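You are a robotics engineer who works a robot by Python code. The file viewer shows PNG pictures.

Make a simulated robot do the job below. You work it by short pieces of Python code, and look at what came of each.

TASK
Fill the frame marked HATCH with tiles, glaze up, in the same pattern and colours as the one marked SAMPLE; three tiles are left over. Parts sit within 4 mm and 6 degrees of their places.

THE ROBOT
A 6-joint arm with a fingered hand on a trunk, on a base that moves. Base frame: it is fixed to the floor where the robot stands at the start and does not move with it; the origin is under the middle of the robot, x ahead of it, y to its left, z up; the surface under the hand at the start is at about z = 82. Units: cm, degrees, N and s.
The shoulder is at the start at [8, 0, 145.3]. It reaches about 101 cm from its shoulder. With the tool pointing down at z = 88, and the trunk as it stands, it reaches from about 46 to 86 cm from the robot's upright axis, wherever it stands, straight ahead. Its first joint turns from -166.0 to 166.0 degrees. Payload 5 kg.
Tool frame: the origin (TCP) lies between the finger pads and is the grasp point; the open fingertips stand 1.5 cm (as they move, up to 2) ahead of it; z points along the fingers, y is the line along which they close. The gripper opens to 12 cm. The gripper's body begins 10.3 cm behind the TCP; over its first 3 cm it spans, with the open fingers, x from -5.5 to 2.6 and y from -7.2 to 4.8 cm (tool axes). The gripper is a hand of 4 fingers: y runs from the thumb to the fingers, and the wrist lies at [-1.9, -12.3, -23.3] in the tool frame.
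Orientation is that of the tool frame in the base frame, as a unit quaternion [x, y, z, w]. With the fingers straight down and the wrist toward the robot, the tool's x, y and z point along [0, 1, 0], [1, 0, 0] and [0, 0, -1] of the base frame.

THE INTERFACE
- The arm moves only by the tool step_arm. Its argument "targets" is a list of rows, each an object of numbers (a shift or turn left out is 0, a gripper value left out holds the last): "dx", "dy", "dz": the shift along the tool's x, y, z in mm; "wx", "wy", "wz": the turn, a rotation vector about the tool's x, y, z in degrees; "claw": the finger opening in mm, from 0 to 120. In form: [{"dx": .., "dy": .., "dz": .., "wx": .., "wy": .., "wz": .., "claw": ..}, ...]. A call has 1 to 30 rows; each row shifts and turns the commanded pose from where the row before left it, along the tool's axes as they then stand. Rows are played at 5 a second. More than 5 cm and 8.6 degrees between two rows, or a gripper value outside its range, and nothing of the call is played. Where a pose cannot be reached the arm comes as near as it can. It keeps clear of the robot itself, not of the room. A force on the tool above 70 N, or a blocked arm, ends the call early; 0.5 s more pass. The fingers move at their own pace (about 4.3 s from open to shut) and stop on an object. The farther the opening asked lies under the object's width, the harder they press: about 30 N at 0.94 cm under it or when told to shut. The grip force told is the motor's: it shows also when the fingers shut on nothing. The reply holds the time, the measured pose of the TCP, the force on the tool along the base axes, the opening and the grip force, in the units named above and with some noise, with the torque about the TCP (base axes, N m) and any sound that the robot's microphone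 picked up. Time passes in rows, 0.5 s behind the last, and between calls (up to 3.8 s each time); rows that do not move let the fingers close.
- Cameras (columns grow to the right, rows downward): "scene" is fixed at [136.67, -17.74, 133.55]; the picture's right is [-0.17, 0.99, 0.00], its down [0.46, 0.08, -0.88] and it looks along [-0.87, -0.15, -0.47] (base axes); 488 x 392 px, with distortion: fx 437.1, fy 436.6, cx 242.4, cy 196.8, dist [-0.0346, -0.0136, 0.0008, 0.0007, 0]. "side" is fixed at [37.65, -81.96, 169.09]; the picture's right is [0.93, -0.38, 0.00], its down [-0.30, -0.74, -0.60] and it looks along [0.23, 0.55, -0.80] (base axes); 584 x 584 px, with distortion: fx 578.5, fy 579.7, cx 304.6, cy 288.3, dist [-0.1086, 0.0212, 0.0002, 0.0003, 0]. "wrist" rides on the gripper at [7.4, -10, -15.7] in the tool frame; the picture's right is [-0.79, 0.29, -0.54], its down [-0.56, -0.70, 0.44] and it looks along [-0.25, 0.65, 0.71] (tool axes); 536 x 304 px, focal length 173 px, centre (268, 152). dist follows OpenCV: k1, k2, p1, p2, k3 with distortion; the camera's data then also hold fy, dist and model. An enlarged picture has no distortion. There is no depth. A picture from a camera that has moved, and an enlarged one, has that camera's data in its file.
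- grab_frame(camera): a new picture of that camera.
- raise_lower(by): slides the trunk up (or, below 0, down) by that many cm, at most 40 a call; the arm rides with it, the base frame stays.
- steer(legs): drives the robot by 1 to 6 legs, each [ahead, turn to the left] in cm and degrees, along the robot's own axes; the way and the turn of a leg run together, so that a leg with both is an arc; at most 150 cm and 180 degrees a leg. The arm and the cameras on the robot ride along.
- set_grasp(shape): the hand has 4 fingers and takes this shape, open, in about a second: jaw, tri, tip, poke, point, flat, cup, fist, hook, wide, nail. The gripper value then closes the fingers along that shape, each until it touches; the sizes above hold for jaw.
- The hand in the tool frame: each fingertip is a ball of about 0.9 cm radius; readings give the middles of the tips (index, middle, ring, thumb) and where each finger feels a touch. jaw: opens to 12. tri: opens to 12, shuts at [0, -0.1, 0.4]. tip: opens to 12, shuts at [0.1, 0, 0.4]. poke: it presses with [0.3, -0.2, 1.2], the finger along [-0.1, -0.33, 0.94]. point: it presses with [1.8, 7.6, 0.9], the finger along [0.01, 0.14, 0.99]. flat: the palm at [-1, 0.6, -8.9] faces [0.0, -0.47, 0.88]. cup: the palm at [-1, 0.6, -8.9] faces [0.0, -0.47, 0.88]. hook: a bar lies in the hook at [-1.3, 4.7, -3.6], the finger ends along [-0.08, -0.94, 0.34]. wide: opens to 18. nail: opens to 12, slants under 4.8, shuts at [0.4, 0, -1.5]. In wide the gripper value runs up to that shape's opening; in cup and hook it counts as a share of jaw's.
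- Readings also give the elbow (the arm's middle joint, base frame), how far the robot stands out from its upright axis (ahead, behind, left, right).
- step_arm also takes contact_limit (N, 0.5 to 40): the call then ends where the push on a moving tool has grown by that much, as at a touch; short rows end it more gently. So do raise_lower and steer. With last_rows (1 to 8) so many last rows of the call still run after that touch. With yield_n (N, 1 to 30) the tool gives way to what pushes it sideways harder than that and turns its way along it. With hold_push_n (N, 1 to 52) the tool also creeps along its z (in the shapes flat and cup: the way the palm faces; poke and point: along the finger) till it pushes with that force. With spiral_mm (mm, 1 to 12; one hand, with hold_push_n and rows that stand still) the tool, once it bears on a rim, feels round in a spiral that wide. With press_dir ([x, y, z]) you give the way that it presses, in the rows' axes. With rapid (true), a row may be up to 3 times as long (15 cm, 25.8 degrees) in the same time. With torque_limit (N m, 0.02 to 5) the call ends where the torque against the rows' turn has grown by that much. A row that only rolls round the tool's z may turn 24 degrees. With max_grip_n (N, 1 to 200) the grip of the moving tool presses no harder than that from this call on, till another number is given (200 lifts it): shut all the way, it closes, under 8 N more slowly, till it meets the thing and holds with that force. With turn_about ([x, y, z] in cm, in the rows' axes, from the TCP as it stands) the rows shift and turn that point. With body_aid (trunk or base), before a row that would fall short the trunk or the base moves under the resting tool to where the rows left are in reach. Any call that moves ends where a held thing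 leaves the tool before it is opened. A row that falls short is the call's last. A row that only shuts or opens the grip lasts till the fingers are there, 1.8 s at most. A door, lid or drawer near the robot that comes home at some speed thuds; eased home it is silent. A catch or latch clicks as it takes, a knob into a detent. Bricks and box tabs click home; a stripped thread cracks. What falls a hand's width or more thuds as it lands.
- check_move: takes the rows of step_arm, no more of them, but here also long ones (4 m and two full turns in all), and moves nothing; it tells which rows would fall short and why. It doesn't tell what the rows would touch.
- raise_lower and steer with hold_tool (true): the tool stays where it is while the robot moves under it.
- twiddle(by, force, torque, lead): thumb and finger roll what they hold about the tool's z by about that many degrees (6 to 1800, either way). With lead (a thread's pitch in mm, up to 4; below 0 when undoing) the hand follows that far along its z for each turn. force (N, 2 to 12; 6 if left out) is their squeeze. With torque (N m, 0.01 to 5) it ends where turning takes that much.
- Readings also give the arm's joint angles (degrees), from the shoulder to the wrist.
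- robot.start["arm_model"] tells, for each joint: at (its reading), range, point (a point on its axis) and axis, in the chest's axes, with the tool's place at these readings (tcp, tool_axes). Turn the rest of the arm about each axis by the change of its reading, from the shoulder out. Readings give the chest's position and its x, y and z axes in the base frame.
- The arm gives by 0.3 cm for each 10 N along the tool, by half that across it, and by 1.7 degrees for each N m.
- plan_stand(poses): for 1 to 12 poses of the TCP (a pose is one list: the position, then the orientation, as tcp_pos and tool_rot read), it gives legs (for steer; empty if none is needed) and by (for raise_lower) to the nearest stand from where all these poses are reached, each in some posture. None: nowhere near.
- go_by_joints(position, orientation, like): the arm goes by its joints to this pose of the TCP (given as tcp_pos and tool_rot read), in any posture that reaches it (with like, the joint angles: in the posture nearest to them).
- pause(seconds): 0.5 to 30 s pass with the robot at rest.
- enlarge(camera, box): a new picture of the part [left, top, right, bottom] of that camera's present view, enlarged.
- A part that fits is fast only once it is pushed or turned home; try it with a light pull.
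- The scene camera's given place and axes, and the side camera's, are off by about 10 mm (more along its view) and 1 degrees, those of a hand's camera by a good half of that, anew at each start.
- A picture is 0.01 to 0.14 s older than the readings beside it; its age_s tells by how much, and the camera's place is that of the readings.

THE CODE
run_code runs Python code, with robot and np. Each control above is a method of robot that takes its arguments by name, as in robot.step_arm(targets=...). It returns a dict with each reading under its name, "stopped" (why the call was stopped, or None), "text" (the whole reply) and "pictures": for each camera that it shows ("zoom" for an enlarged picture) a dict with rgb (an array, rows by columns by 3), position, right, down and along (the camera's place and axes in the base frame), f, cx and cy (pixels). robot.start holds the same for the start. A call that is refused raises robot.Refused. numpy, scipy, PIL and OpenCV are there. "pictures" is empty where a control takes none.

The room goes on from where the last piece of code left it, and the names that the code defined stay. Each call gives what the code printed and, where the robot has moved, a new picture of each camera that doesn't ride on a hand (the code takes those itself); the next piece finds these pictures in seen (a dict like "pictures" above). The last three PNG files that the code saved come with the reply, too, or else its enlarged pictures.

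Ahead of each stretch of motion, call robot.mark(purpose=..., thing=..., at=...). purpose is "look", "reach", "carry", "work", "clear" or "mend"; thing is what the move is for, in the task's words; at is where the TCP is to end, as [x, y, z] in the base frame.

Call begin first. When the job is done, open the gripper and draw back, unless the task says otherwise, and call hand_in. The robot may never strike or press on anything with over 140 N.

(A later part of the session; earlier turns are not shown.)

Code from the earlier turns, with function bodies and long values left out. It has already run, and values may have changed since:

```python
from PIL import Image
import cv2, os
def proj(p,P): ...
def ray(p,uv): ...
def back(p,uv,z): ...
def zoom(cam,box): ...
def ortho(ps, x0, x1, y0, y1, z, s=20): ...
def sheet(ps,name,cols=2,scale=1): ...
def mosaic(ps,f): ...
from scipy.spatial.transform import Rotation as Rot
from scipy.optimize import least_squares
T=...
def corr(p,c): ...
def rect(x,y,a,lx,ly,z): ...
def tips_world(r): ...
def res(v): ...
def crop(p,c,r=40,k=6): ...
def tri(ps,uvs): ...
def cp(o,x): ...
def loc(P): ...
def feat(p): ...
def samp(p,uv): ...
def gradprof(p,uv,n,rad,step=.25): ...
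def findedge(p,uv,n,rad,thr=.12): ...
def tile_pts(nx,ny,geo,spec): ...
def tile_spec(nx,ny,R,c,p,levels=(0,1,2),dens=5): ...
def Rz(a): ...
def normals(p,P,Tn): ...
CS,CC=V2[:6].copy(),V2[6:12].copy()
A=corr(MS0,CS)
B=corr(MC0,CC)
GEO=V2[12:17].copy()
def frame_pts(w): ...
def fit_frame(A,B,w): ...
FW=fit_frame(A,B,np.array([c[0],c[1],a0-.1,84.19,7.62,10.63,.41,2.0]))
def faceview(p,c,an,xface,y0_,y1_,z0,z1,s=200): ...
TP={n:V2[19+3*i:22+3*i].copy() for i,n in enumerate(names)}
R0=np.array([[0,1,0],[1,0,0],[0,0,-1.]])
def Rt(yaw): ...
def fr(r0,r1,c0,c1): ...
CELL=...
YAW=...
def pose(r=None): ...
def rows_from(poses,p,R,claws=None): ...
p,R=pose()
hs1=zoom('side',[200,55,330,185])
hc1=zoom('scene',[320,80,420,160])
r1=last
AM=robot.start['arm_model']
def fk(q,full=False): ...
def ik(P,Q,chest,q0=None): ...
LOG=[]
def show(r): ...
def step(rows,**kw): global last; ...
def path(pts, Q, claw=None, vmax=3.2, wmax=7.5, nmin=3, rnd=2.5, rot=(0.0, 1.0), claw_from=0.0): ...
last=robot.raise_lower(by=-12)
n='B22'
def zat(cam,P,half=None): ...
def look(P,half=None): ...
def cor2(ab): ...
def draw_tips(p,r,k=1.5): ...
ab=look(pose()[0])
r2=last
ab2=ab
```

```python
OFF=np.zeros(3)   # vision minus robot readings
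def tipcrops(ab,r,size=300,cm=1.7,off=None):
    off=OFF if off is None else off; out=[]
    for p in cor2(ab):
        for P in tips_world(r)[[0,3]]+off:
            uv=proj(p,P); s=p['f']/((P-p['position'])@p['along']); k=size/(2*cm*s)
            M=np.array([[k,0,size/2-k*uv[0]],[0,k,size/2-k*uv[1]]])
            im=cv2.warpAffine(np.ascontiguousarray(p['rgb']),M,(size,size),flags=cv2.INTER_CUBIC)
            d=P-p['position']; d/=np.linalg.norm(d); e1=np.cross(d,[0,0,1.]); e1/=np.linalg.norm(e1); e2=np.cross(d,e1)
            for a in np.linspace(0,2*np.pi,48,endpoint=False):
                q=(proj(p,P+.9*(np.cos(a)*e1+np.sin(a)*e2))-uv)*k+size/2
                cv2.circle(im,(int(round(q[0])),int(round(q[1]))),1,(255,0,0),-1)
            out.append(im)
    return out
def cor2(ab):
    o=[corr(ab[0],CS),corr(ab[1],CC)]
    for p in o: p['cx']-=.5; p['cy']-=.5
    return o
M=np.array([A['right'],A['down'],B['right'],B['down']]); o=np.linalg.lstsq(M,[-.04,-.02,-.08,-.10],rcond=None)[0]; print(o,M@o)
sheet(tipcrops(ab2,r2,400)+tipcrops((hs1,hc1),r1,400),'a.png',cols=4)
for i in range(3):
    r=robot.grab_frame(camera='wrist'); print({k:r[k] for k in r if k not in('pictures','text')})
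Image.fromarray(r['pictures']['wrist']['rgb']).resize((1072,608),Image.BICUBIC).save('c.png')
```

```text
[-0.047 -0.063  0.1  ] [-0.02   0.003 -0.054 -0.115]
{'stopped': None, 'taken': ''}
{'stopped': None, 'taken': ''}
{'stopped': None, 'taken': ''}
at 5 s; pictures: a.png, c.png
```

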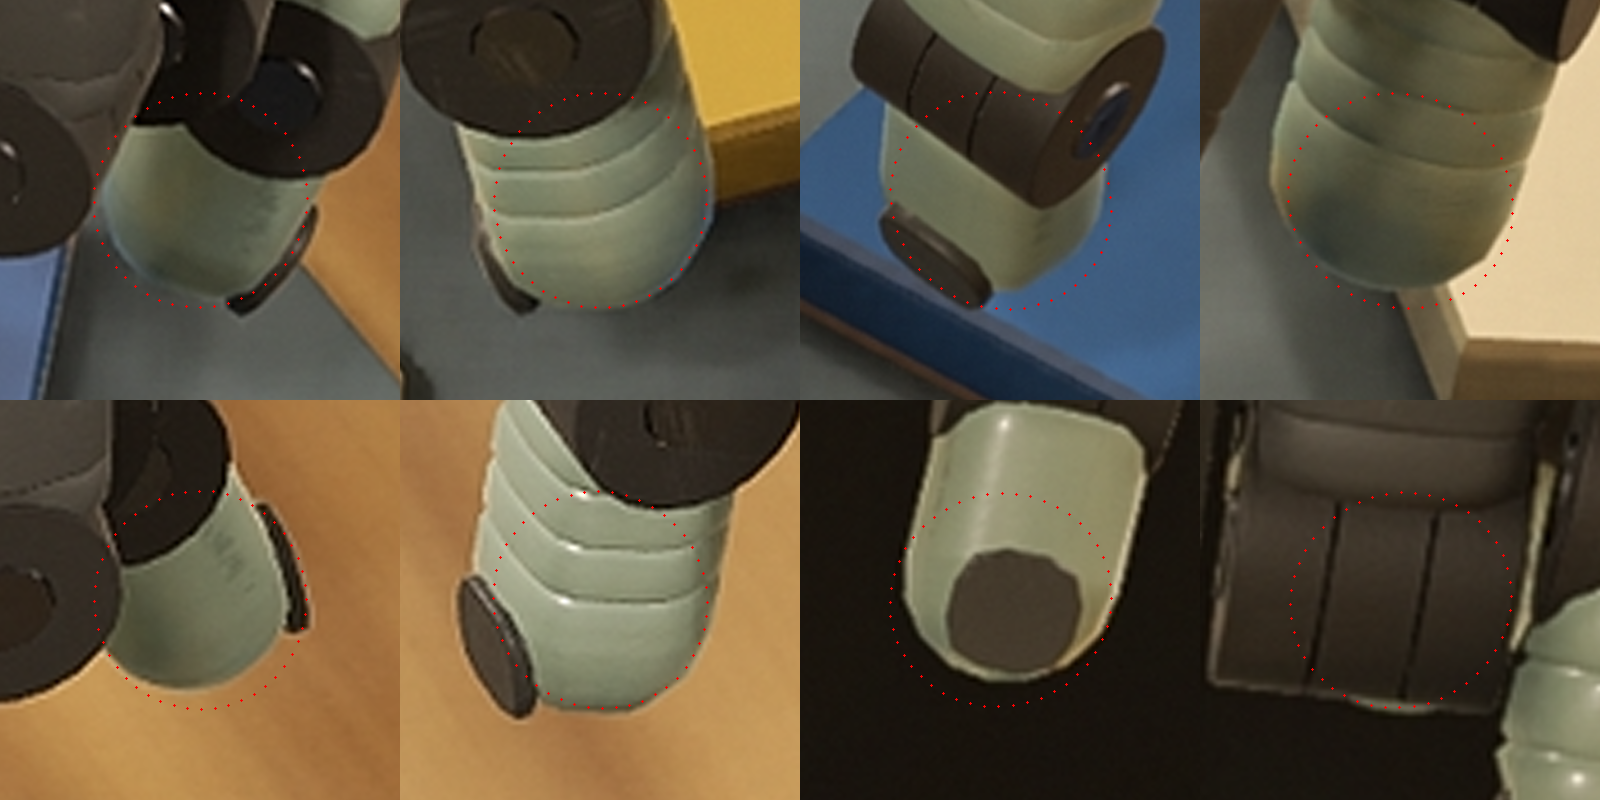

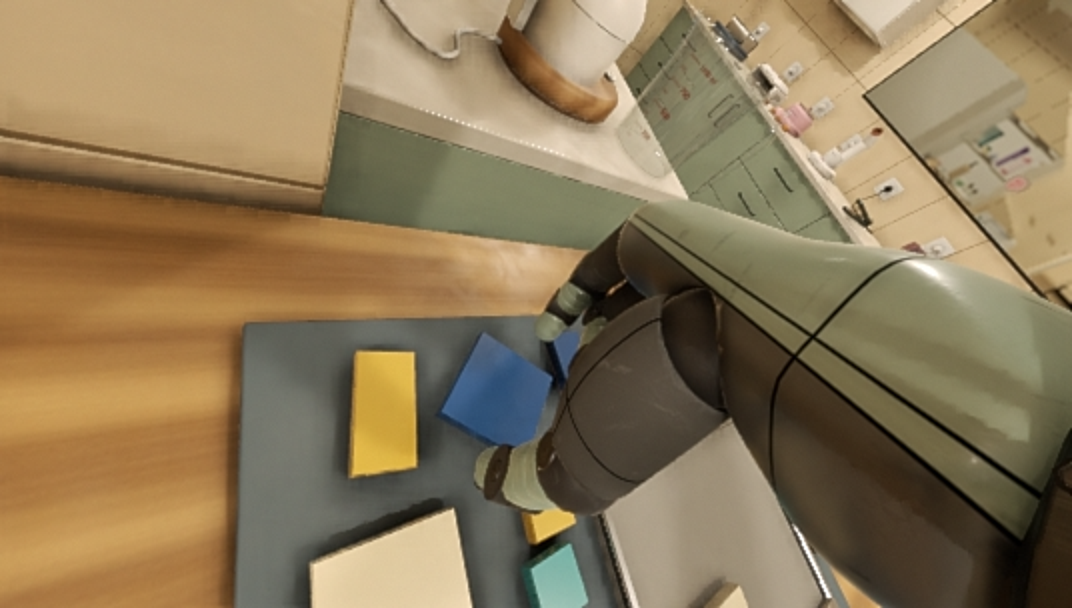

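```python
OFF=np.array([-.05,-.06,.08])
ZM=83.0; ZF=83.6
def tcp_for(mid,Q,m):   # mid: wanted middle of the two tips (vision frame); m: that middle in the tool frame
    return np.array(mid)-OFF-Q@np.array(m)
n='B22'; Q=Rt(TP[n][2])
tg=tcp_for([*TP[n][:2],ZM+1.25],Q,[0,-.12,.45]); print(tg)
step(path([tg],Q,vmax=1.0,nmin=4),contact_limit=6)
ab=look(pose()[0]); sheet([draw_tips(p,last,1.3) for p in cor2(ab)],'a.png'); sheet(tipcrops(ab,last),'b.png')
w=r['pictures']['wrist']; print(back(w,np.array([[0,180],[320,214],[600,250]])/2,82.4))
```

```text
[77.959 -6.147 84.62 ]
t 6.8 tcp [78.03 -6.1  84.71] rpy [  0.16   0.3  -33.44] F [-0.8, 0.5, -0.7] w 7.22 gf 0.0 stop None chest [-0.07, -0.05, 133.22]
   tips [-0.02, 4.34, 0.49] [0.02, -4.61, 0.38] world [81.64 -8.51 84.2 ] [74.19 -3.54 84.35] {"joints allow a turn about the tool's z of": [60.0, -100.0]}
[[ 88.088  15.896  82.4  ]
 [ 89.595   4.569  82.4  ]
 [ 92.145 -20.964  82.4  ]]
at 7 s; pictures: scene, side, a.png, b.png
```

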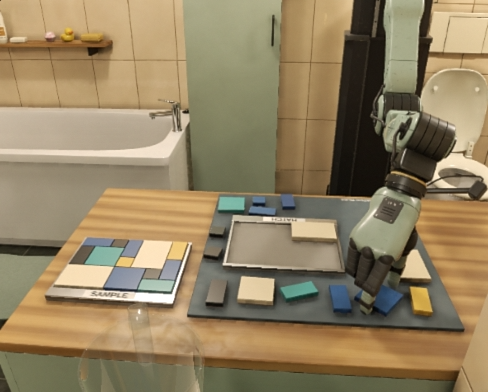

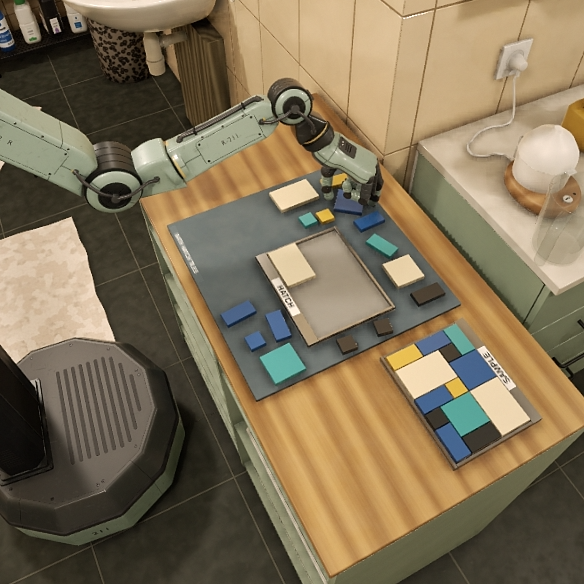

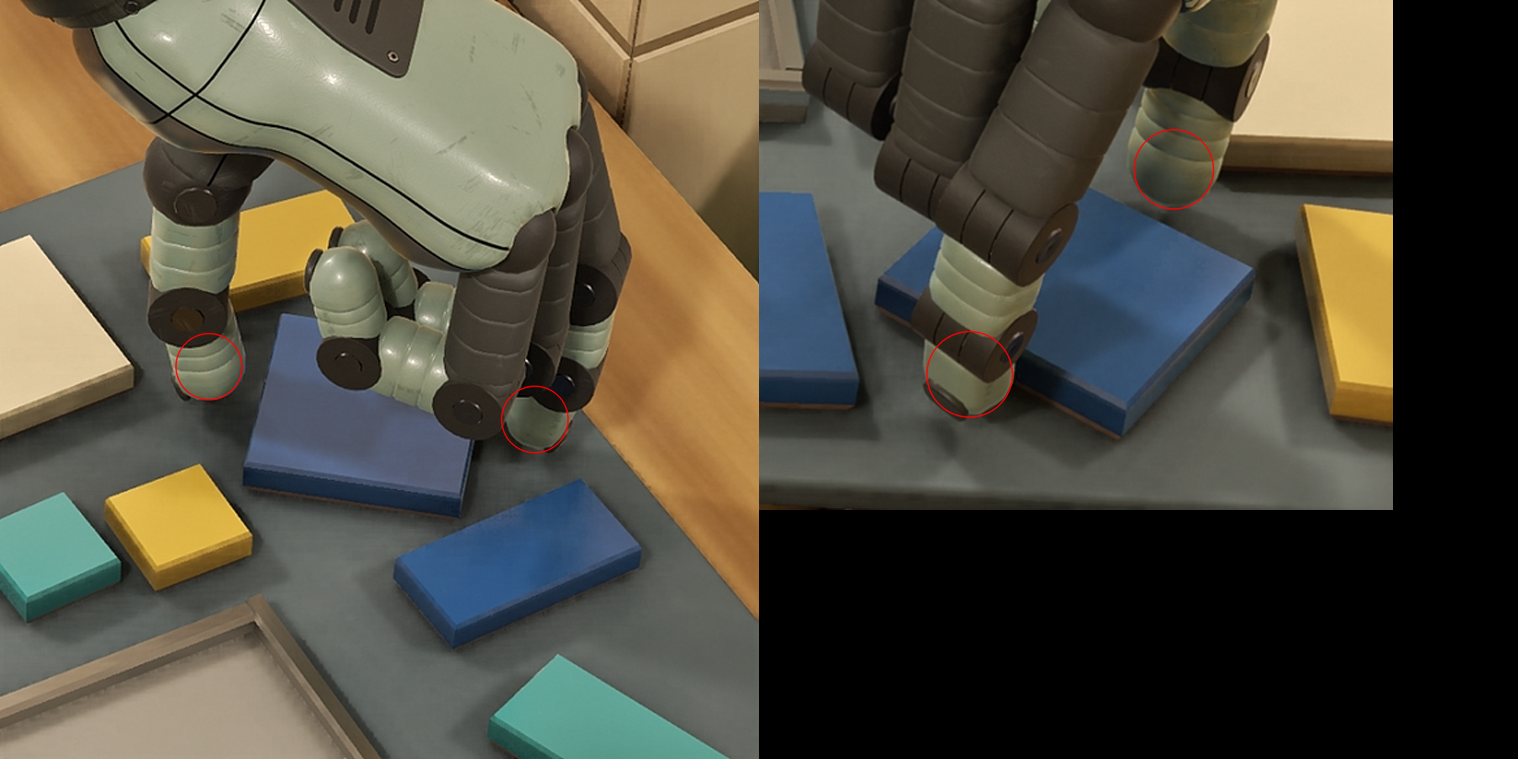

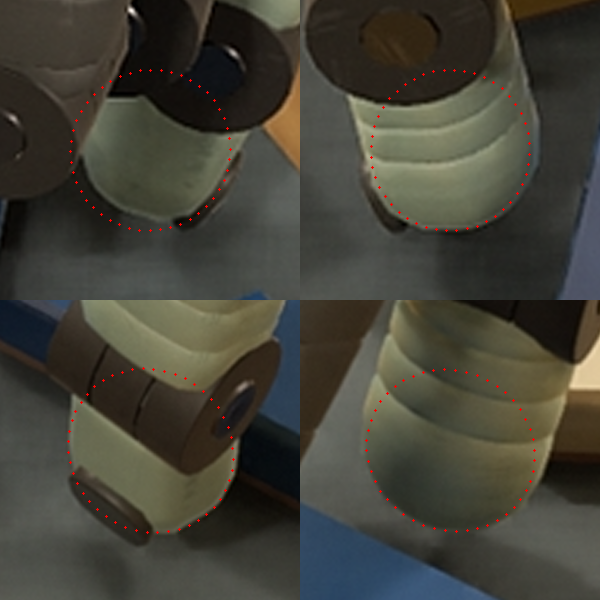

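```python
step([dict(dz=1.3,claw=50),dict(claw=50)]+[dict(claw=50)]*3,max_grip_n=8)
print(last['text'])
def fit_tile(n,cams,c,an,free6=False,search=.35,levels=(0,1,2),zfix=False,tips=None):
    nx,ny=T[n][:2]; c=np.array(c,float); R=Rz(an) if np.isscalar(an) else an
    def vis(p,P):
        m=np.ones(len(P),bool)
        if tips is not None:
            d=p['position']-P; d/=np.linalg.norm(d,axis=1)[:,None]
            for t in tips:
                for h in(0,.8,1.6,2.4,3.2):
                    w=t+[0,0,h]-P; s=(w*d).sum(1); m&=~((s>-.3)&(np.linalg.norm(w-s[:,None]*d,axis=1)<1.15))
        uv=proj(p,P); H,W=p['rgb'].shape[:2]
        return m&(uv[:,0]>5)&(uv[:,0]<W-6)&(uv[:,1]>5)&(uv[:,1]<H-6)
    S=[]
    for p in cams:
        sp=tile_spec(nx,ny,R,c,p,levels); P,Tn=tile_pts(nx,ny,GEO,sp); m=vis(p,c+P@R.T); S.append((p,P[m],Tn[m]))
    if search:
        g=np.arange(-search,search+1e-6,.035); gz=[0] if zfix else np.arange(-.28,.281,.035)
        D=np.stack(np.meshgrid(g,g,gz,indexing='ij'),-1).reshape(-1,3); best=(-1,)
        for da in np.arange(-3,3.1,.75):
            Ra=Rz(da)@R; sc=np.zeros(len(D))
            for p,P,Tn in S:
                W=c+P@Ra.T; uv,nn=normals(p,W,Tn@Ra.T); t,G=gradprof(p,uv,nn,30,.5); G=np.sqrt(np.minimum(G,1.5))
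                J=np.stack([((proj(p,W+.01*e)-uv)*nn).sum(1)/.01 for e in np.eye(3)],1)
                idx=np.clip(np.round((J@D.T+30)*2).astype(int),0,len(t)-1); sc+=np.take_along_axis(G,idx,1).sum(0)
            if sc.max()>best[0]: best=(sc.max(),D[sc.argmax()],Ra)
        c=c+best[1]; R=best[2]
    for it in range(4):
        ob=[]
        for p,P,Tn in S:
            uv,nn=normals(p,c+P@R.T,Tn@R.T); e,ok=findedge(p,uv,nn,3 if it<2 else 2); ob.append((p,P[ok],e[ok],nn[ok]))
        def f(x):
            Rx=Rot.from_rotvec(np.radians(x[3:])).as_matrix()@R
            return np.concatenate([((proj(p,c+x[:3]+P@Rx.T)-e)*nn).sum(1) for p,P,e,nn in ob]+[x*[1,1,1,.1,.1,.1]])
        mask=np.array([1,1,0 if zfix else 1,free6,free6,1],float)
        s=least_squares(lambda x:np.r_[f(x*mask),x*(1-mask)],np.zeros(6),loss='cauchy',f_scale=.5); x=s.x*mask
        c=c+x[:3]; R=Rot.from_rotvec(np.radians(x[3:])).as_matrix()@R
    inl=(abs(s.fun[:-12])<.7).sum(); tot=sum(len(a[1]) for a in S)
    print(n,'top centre',c,'rpy',Rot.from_matrix(R).as_euler('xyz',degrees=True).round(2),'inliers',inl,'/',tot)
    return c,R
def overlay(cams,items,name,cm=None,size=640):
    ims=[]; n,c,R=items[0]; cm=cm or max(T[n][:2])*1.5+2.8
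    for p in cams:
        uv0=proj(p,c); k=size/(2*cm*p['f']/((c-p['position'])@p['along'])); H=int(size*.8)
        im=cv2.warpAffine(np.ascontiguousarray(p['rgb']),np.array([[k,0,size/2-k*uv0[0]],[0,k,H/2-k*uv0[1]]]),(size,H),flags=cv2.INTER_CUBIC)
        for m,cc,RR in items:
            nx,ny=T[m][:2]; P,_=tile_pts(nx,ny,GEO,tile_spec(nx,ny,RR,cc,p,dens=2))
            for q in (proj(p,cc+P@RR.T)-uv0)*k+[size/2,H/2]: cv2.circle(im,(int(round(q[0])),int(round(q[1]))),1,(255,0,0),-1)
        ims.append(im)
    sheet(ims,name)
ab=look(pose()[0]); cams=cor2(ab)
c,Rr=fit_tile(n,cams,[*TP[n][:2],84.1],TP[n][2],True,tips=tips_world(last)[[0,3]])
overlay(cams,[(n,c,Rr)],'a.png')
```

```text
t 8.3 tcp [78.08 -6.17 84.56] rpy [  0.16   0.3  -33.44] F [-0.5, -0.6, 0.7] w 5.14 gf 7.6 stop None chest [-0.07, -0.04, 133.22]
   tips [-0.03, 3.45, 0.46] [-0.06, -3.75, 0.27] world [80.94 -8.09 84.08] [74.92 -4.15 84.31] {'mean force': [-0.11, 0.03, 0.29], 'touch': [[0.01, 2.9, 0.86], None, None, [0.03, -2.98, 0.73]], "joints allow a turn about the tool's z of": [60.0, -100.0]}
clock: 8.3
tcp_pos: [78.08, -6.17, 84.56]
tool_rot: [0.881, 0.474, 0.0, -0.003]
wrist_force: [-0.5, -0.6, 0.7]
mean force: [-0.11, 0.03, 0.29]
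ft_torque: [0.01, 0.03, 0.02]
width: 5.14
gripper_force: 7.6
shape: tip
fingertips: [[-0.03, 3.45, 0.46], [-1.25, -0.47, -6.3], [-3.31, -0.74, -7.29], [-0.06, -3.75, 0.27]]
touch: [[0.01, 2.9, 0.86], -, -, [0.03, -2.98, 0.73]]
joint angles: [1.1, 32.7, 0.0, 75.2, -19.1, -76.3, 31.7]
elbow: [33.32, -0.55, 100.98]
joints allow a turn about the tool's z of: [60.0, -100.0]
trunk travel left (down, up): [-61.2, 22.8]
robot x, y, heading: [-0.09, -0.3, -0.1]
stands out: [84.1, 29.6, 33.8, 33.8]
chest position: [-0.07, -0.04, 133.22]
chest axes: [[1.0, 0.0, 0.0], [0.0, 1.0, 0.0], [0.0, 0.0, 1.0]]
B22 top centre [77.877 -6.189 84.102] rpy [  0.01  -0.09 -33.54] inliers 260 / 313
at 8 s; pictures: scene, side, a.png
```

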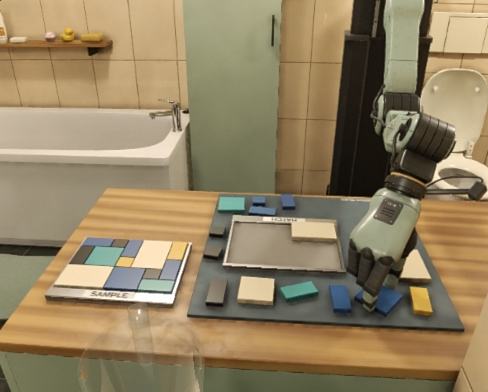

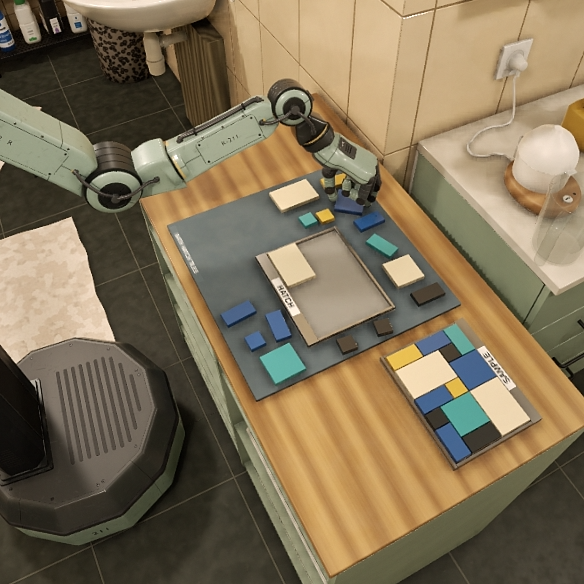

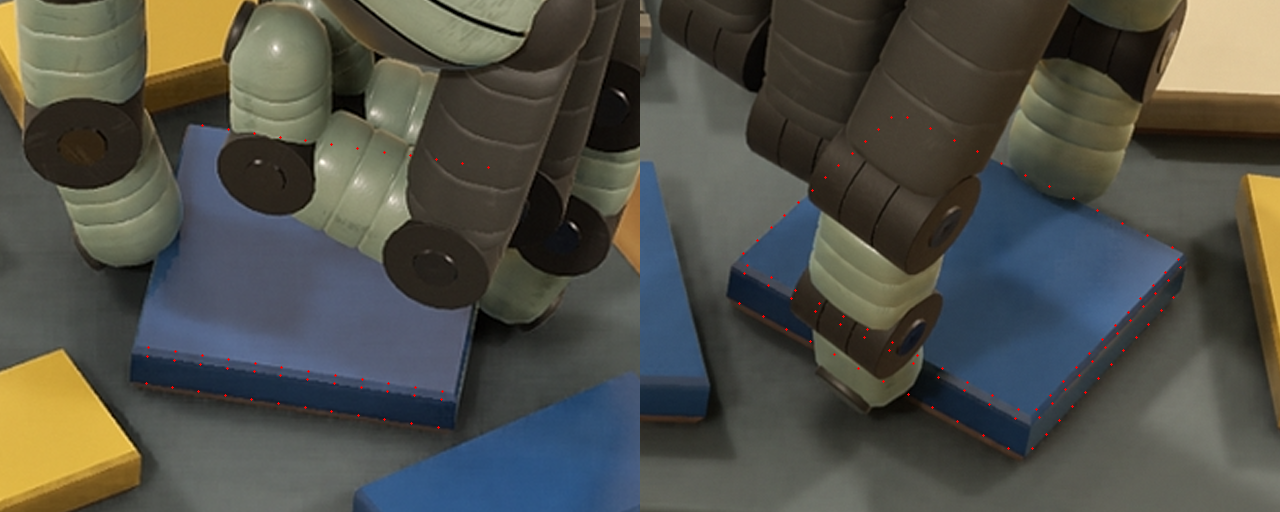

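```python
def hold_rel(c,Rr):
    p,R=pose(); return R.T@(c-OFF-p),R.T@Rr
def hold_pred(h):
    p,R=pose(); return p+OFF+R@h[0],R@h[1]
H=hold_rel(c,Rr); print(H[0])
robot.mark(purpose='carry',thing='big blue square tile',at=[*map(float,fr(*CELL[n])),85.3])
p,R=pose()
step(rows_from([(p+[0,0,z],R) for z in(.15,.5,1.1,1.8,2.3)],p,R))
def see_held(n,name='a.png',search=.35):
    global H,cams,ab
    c,Rr=hold_pred(H); ab=look(c); cams=cor2(ab)
    c,Rr=fit_tile(n,cams,c,Rr,True,search=search,tips=tips_world(last)[[0,3]]+OFF)
    H=hold_rel(c,Rr); print('  in hand',H[0]); overlay(cams,[(n,c,Rr)],name); return c,Rr
c,Rr=see_held(n)
```

```text
[-0.052 -0.147  0.538]
t 9.4 tcp [78.08 -6.09 86.51] rpy [  0.21   0.15 -33.44] F [-0.2, 0.3, -0.9] w 4.78 gf 0.2 stop stopped in row 5: the held thing left the tool; the commanded pose is now the measured one chest [-0.08, -0.04, 133.22]
   tips [-0.07, 3.38, 0.5] [-0.02, -3.53, 0.42] world [80.86 -8.01 86.  ] [75.12 -4.16 86.1 ] {"joints allow a turn about the tool's z of": [60.0, -100.0], 'stopped in row 5': 'the held thing left the tool; the commanded pose is now the measured one'}
B22 top centre [78.049 -5.771 86.24 ] rpy [ -0.04   0.03 -34.22] inliers 72 / 299
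  in hand [ 0.326 -0.192  0.352]
at 9 s; pictures: scene, side, a.png
```

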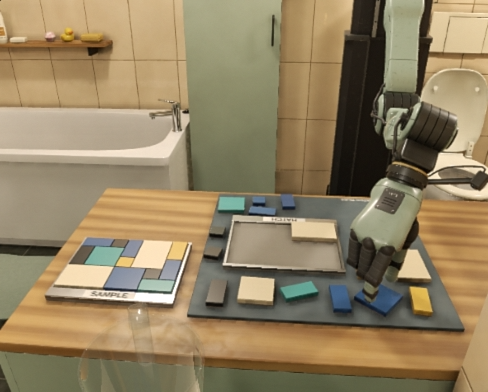

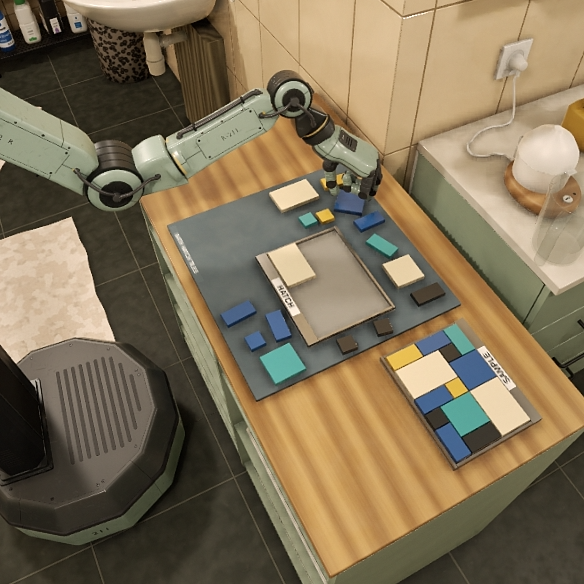

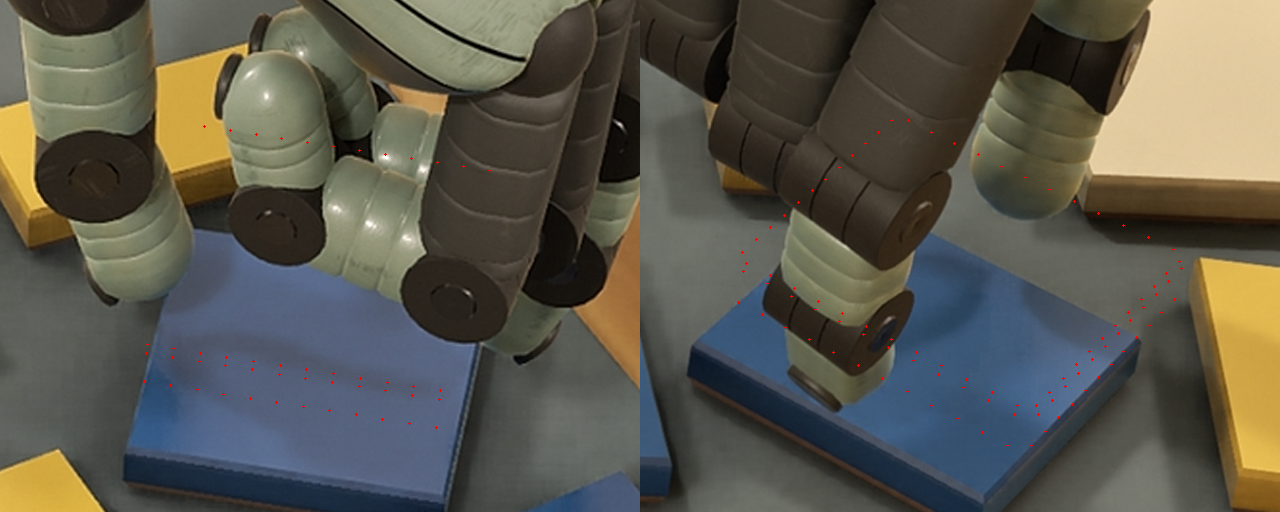

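```python
def see_rest(n,z=84.1,search=.35,name=None):
    c=np.array([*TP[n][:2],z]); cams=cor2(look(c))
    c,Rr=fit_tile(n,cams,c,TP[n][2],False,search=search,zfix=True,tips=tips_world(last)[[0,3]]+OFF)
    TP[n]=np.array([c[0],c[1],Rot.from_matrix(Rr).as_euler('xyz',degrees=True)[2]])
    if name: overlay(cams,[(n,c,Rr)],name)
see_rest(n)
Q=Rt(TP[n][2]); tg=tcp_for([*TP[n][:2],ZM+1.2],Q,[0,-.12,.45])
robot.mark(purpose='mend',thing='big blue square tile',at=[*map(float,tg[:2]),84.1])
p,R=pose()
ps=[(p*.5+.5*np.array([*tg[:2],86.2]),Q)]+[([*tg[:2],z],Q) for z in(86.0,85.6,85.1,84.7,84.45,84.3,84.2,84.1,84.0,83.9,83.8)]
step(rows_from(ps,p,R,[70]*len(ps)),contact_limit=2.0)
ab=look(pose()[0]); sheet(tipcrops(ab,last),'b.png',cols=4)
```

```text
B22 top centre [77.845 -6.204 84.1  ] rpy [  0.    0.  -34.1] inliers 299 / 326
t 11.5 tcp [78.09 -6.28 84.27] rpy [  0.31   0.09 -33.9 ] F [0.2, 0.6, -0.4] w 6.97 gf 0.0 stop stopped in row 8: the force on the tool changed by as much as was asked; the commanded pose now lies on the row's line, as far along as the tool got chest [-0.07, -0.04, 133.21]
   tips [-0.02, 4.39, 0.5] [0.0, -4.53, 0.4] world [81.72 -8.74 83.76] [74.33 -3.75 83.88] {'touch': [[0.43, 4.82, 1.54], None, None, None], "joints allow a turn about the tool's z of": [60.0, -100.0], 'stopped in row 8': "the force on the tool changed by as much as was asked; the commanded pose now lies on the row's line, as far along as the tool got"}
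at 12 s; pictures: scene, side, b.png
```

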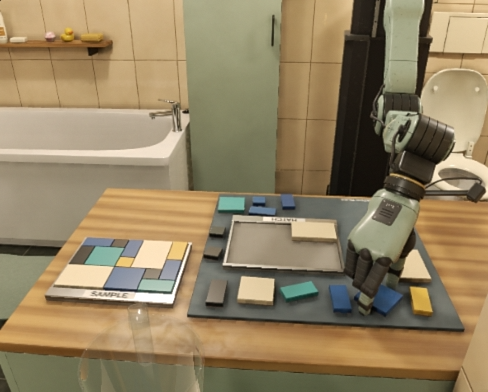

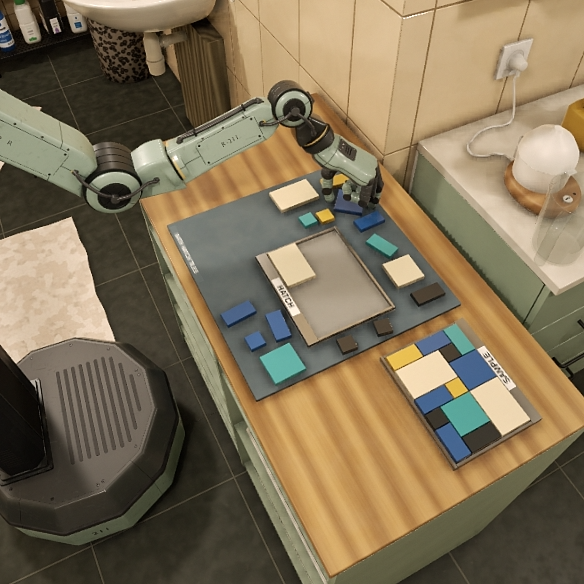

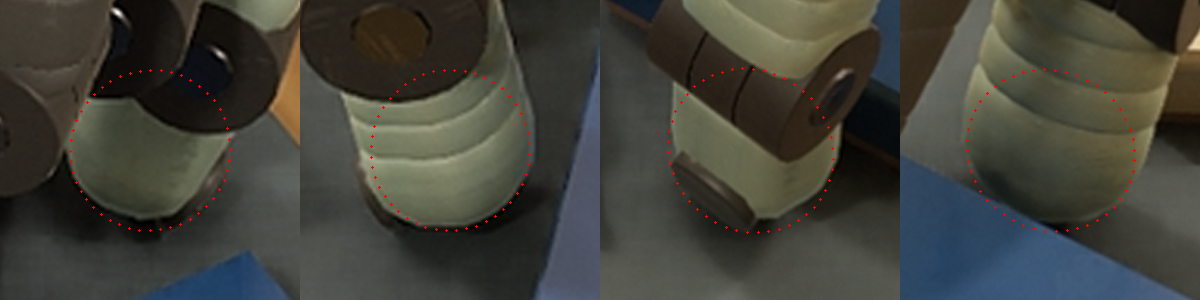

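```python
step([dict(dz=-.3,dy=-.8,wx=-1.0),dict(claw=50)]+[dict(claw=50)],max_grip_n=10)
ab=look(pose()[0]); cams=cor2(ab)
c,Rr=fit_tile(n,cams,[*TP[n][:2],84.1],TP[n][2],True,tips=tips_world(last)[[0,3]])
OFF=np.array([-.05,-.06,.2]); H=hold_rel(c,Rr); print(H[0])
if last['width']>5.4:
    robot.mark(purpose='carry',thing='big blue square tile',at=[*map(float,fr(*CELL[n])),85.4])
    p,R=pose()
    step(rows_from([(p+[0,0,z],R) for z in(.2,.7,1.5,2.4,3.0)],p,R))
    c,Rr=see_held(n)
```

```text
t 13.4 tcp [77.96 -6.29 84.32] rpy [ -0.07  -0.87 -33.89] F [0.0, 0.2, 0.6] w 5.22 gf 9.2 stop None chest [-0.07, -0.04, 133.22]
   tips [0.03, 3.35, 0.49] [0.07, -3.8, 0.49] world [80.76 -8.14 83.88] [74.85 -4.12 83.77] {'mean force': [0.18, -0.26, 0.43], 'touch': [[0.05, 2.8, 0.74], None, None, [-0.02, -3.11, 0.6]], "joints allow a turn about the tool's z of": [60.0, -100.0]}
B22 top centre [77.812 -6.17  84.1  ] rpy [  0.07  -0.1  -34.33] inliers 258 / 312
[ 0.095 -0.188  0.417]
at 13 s; pictures: scene, side, 104_zoom.png, 105_zoom.png
```

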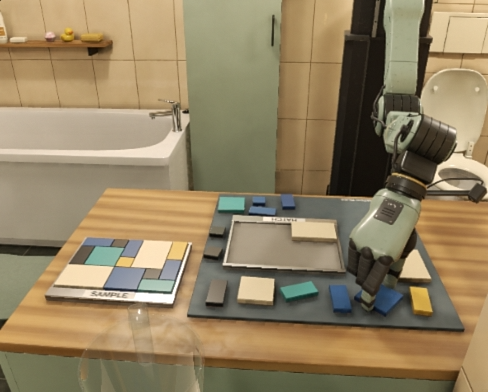

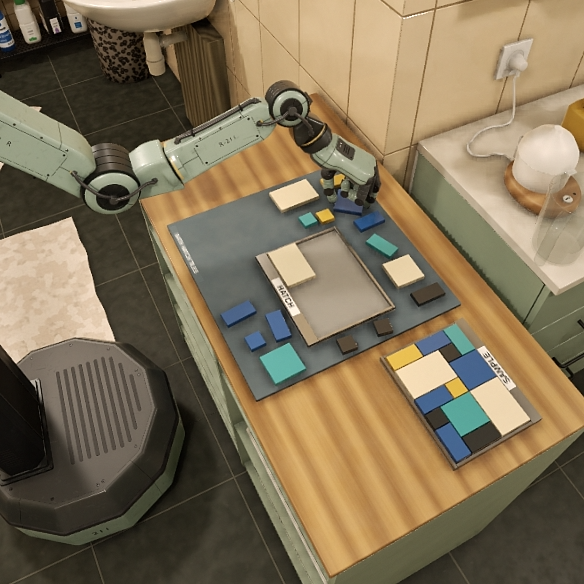

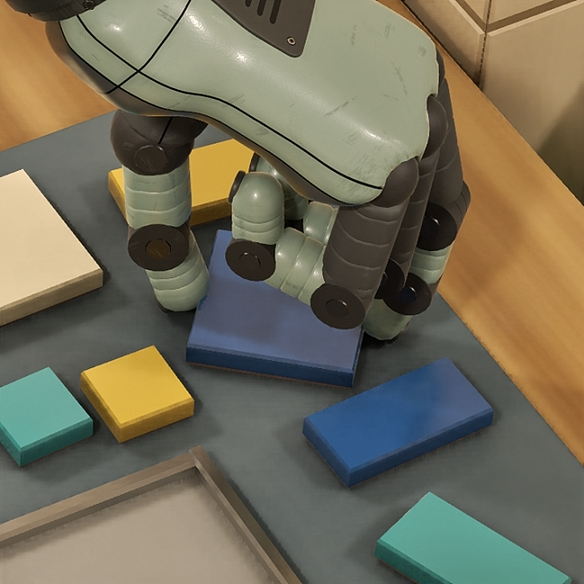

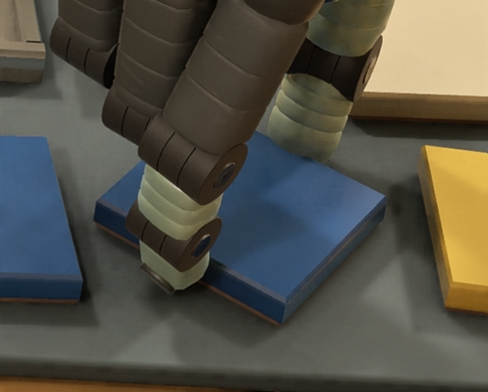

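```python
robot.mark(purpose='carry',thing='big blue square tile',at=[*map(float,fr(*CELL[n])),85.4])
p,R=pose()
step(rows_from([(p+[0,0,z],R) for z in(.2,.7,1.4,2.1,2.5)],p,R))
c,Rr=see_held(n)
```

```text
t 14.9 tcp [77.99 -6.28 86.77] rpy [ -0.07  -0.87 -33.89] F [0.3, -0.4, -1.6] w 5.33 gf 9.6 stop None chest [-0.04, -0.04, 133.21]
   tips [0.03, 3.35, 0.49] [-0.07, -3.75, 0.28] world [80.79 -8.13 86.33] [74.84 -4.25 86.43] {'touch': [[0.02, 2.8, 0.75], None, None, [0.05, -3.09, 0.61]], "joints allow a turn about the tool's z of": [70.0, -110.0]}
B22 top centre [77.769 -6.141 86.599] rpy [ -0.41  -0.62 -34.17] inliers 257 / 298
  in hand [ 0.07  -0.258  0.367]
at 15 s; pictures: scene, side, a.png
```

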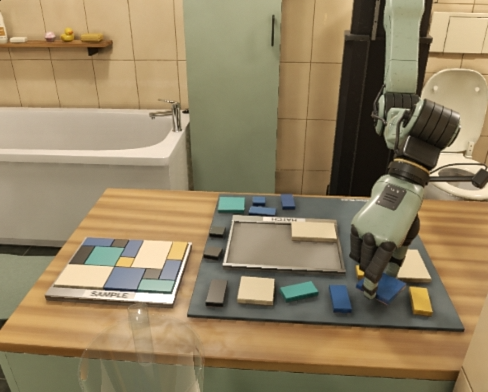

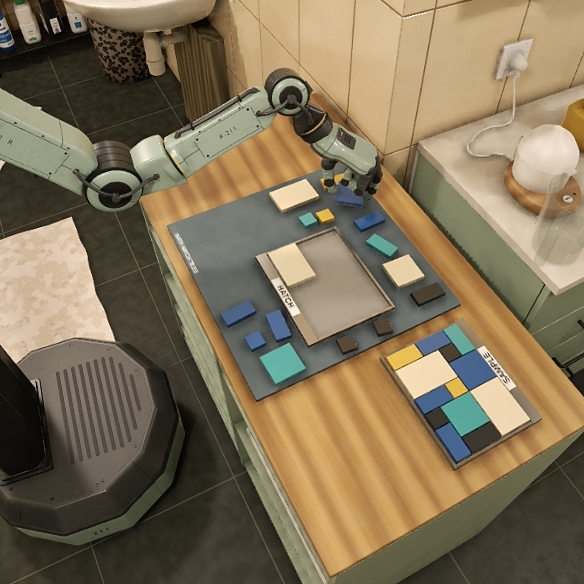

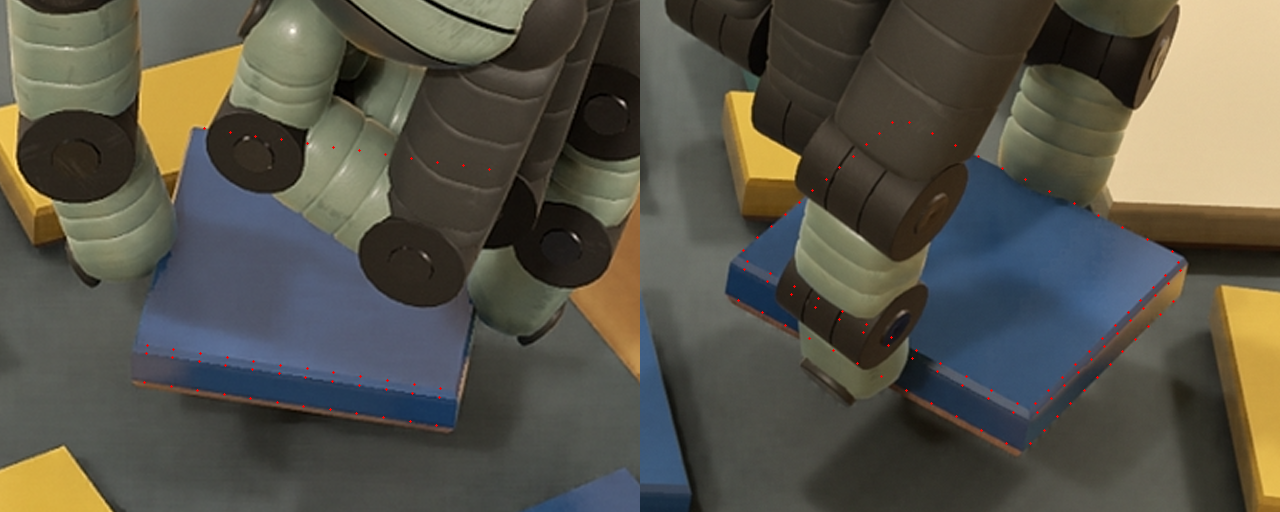

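```python
def tile_goal_R(n): return Rz(FW[2]+YAW[n][1]-YAW[n][0])
def tcp_goal(n,ztop,bias=(0,0),tilt=None):
    G=tile_goal_R(n)
    if tilt is not None: G=Rot.from_rotvec(np.radians(Rz(FW[2])@np.array(tilt,float))).as_matrix()@G
    Q=G@H[1].T; c=np.array([*fr(*CELL[n]),ztop])+Rz(FW[2])@[bias[0],bias[1],0]
    return c-OFF-Q@H[0],Q
def err(n,c,Rr):
    d=Rz(FW[2]).T@(c-[*fr(*CELL[n]),84.7]); e=Rot.from_matrix(Rz(FW[2]).T@Rr).as_euler('ZYX',degrees=True)
    print(f'  {n} off its place (far, left, up) mm',(d*10).round(1),'yaw',round((e[0]+45)%90-45,2),'tilt',e[1:].round(1))
tg,Q=tcp_goal(n,86.4); p,R=pose()
step(path([p*.8+tg*.2+[0,0,1.3],p*.1+tg*.9+[0,0,1.3],tg],Q,vmax=3))
c,Rr=see_held(n); err(n,c,Rr)
```

```text
t 17.9 tcp [ 61.17 -25.2   86.65] rpy [ 0.3  -0.5   5.43] F [-0.3, -0.4, -0.4] w 5.19 gf 6.2 stop None chest [-0.07, -0.07, 133.22]
   tips [0.03, 3.35, 0.49] [-0.07, -3.75, 0.28] world [ 64.51 -24.85  86.19] [ 57.45 -25.62  86.34] {'touch': [[-0.01, 2.77, 0.85], None, None, [0.08, -3.17, 0.73]], "joints allow a turn about the tool's z of": [120.0, -70.0]}
B22 top centre [ 60.885 -25.06   86.181] rpy [-0.29  0.52  5.26] inliers 177 / 212
  in hand [ 0.218 -0.22   0.668]
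  B22 off its place (far, left, up) mm [ 0.1  1.9 14.8] yaw 0.07 tilt [ 0.5 -0.3]
at 18 s; pictures: scene, side, a.png
```

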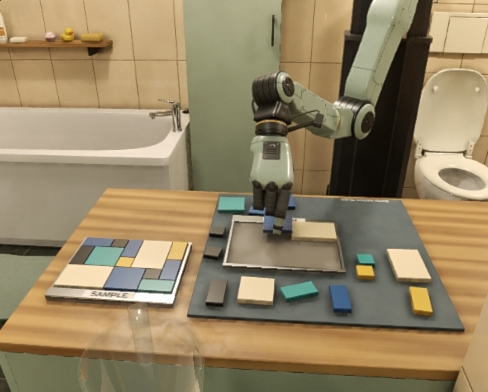

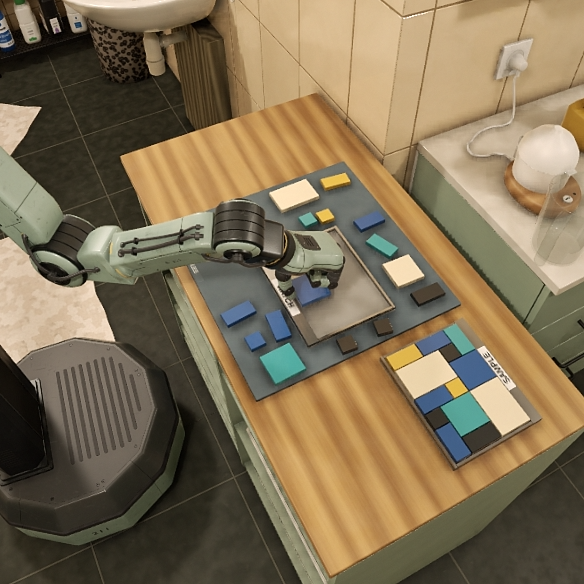

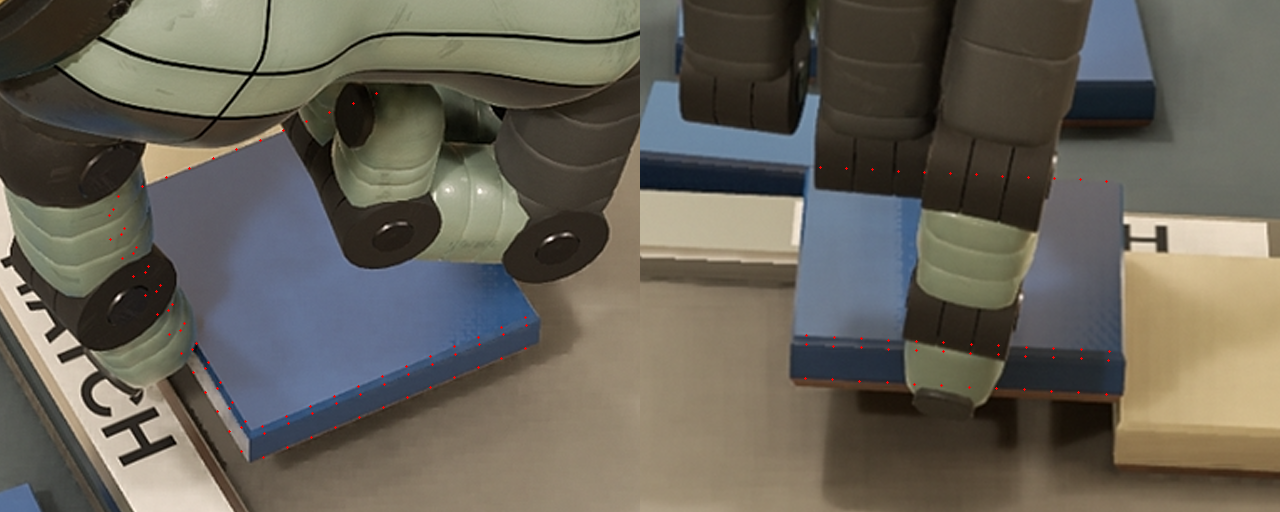

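```python
tg,Q=tcp_goal(n,85.0); p,R=pose(); Q=R
tg=p+np.array([*fr(*CELL[n]),85.0])-c
ps=[(np.array([*tg[:2],tg[2]+z]),Q) for z in(1.0,.7,.42,.25,.12,0,-.1)]
step(rows_from(ps,p,R),contact_limit=2.0)
c,Rr=see_held(n); err(n,c,Rr)
```

```text
t 19.7 tcp [ 61.16 -25.39  85.45] rpy [ 0.31 -0.34  5.27] F [-1.0, -0.4, -0.7] w 5.3 gf 5.0 stop stopped in row 6: the force on the tool changed by as much as was asked; the commanded pose now lies on the row's line, as far along as the tool got chest [-0.06, -0.06, 133.21]
   tips [0.03, 3.35, 0.49] [-0.07, -3.75, 0.28] world [ 64.5  -25.05  84.98] [ 57.43 -25.8   85.15] {'touch': [[-0.01, 2.84, 0.67], None, None, [-0.01, -3.24, 0.63]], "joints allow a turn about the tool's z of": [120.0, -80.0], 'stopped in row 6': "the force on the tool changed by as much as was asked; the commanded pose now lies on the row's line, as far along as the tool got"}
B22 top centre [ 60.919 -25.249  85.158] rpy [-0.23  0.73  5.46] inliers 192 / 211
  in hand [ 0.215 -0.175  0.492]
  B22 off its place (far, left, up) mm [ 0.2 -0.1  4.6] yaw 0.27 tilt [ 0.7 -0.2]
at 20 s; pictures: scene, side, a.png
```

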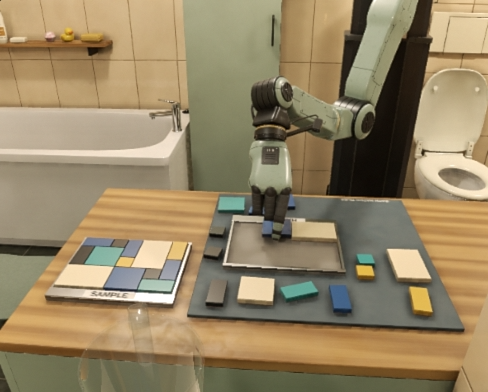

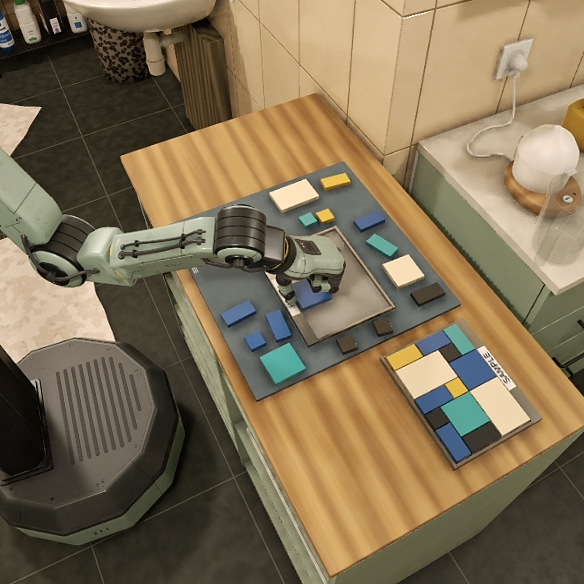

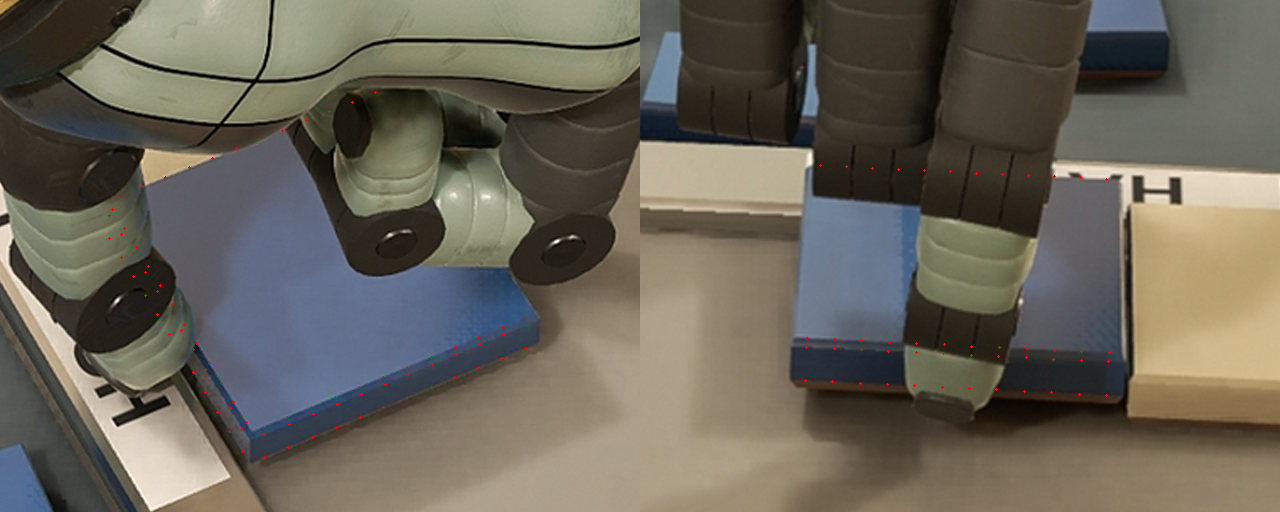

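```python
p,R=pose(); robot.mark(purpose='clear',thing='big blue square tile',at=[float(p[0]),float(p[1]),87.5])
step([dict(dz=-.3,claw=58),dict(claw=66)])
PL={}
def see_placed(n,name='a.png',free6=True,search=.35):
    c=np.array([*fr(*CELL[n]),84.7]); cams=cor2(look(c))
    c,Rr=fit_tile(n,cams,c,tile_goal_R(n) if n!='C0' else FW[2],free6,search=search,tips=tips_world(last)[[0,3]]+OFF)
    err(n,c,Rr); PL[n]=(c,Rr)
    if name: overlay(cams,[(n,c,Rr)],name)
see_placed(n)
```

```text
t 21.4 tcp [ 61.15 -25.39  85.45] rpy [ 0.22 -0.42  5.27] F [0.4, 1.0, 0.0] w 6.54 gf 0.1 stop None chest [-0.06, -0.05, 133.22]
   tips [-0.04, 4.26, 0.54] [0.03, -4.27, 0.31] world [ 65.4  -25.04  84.94] [ 56.9  -25.75  85.11] {"joints allow a turn about the tool's z of": [120.0, -80.0]}
B22 top centre [ 60.683 -25.177  84.519] rpy [ 0.07 -0.01  5.16] inliers 204 / 224
  B22 off its place (far, left, up) mm [-2.1  0.9 -1.8] yaw -0.04 tilt [-0.   0.1]
at 21 s; pictures: scene, side, a.png
```

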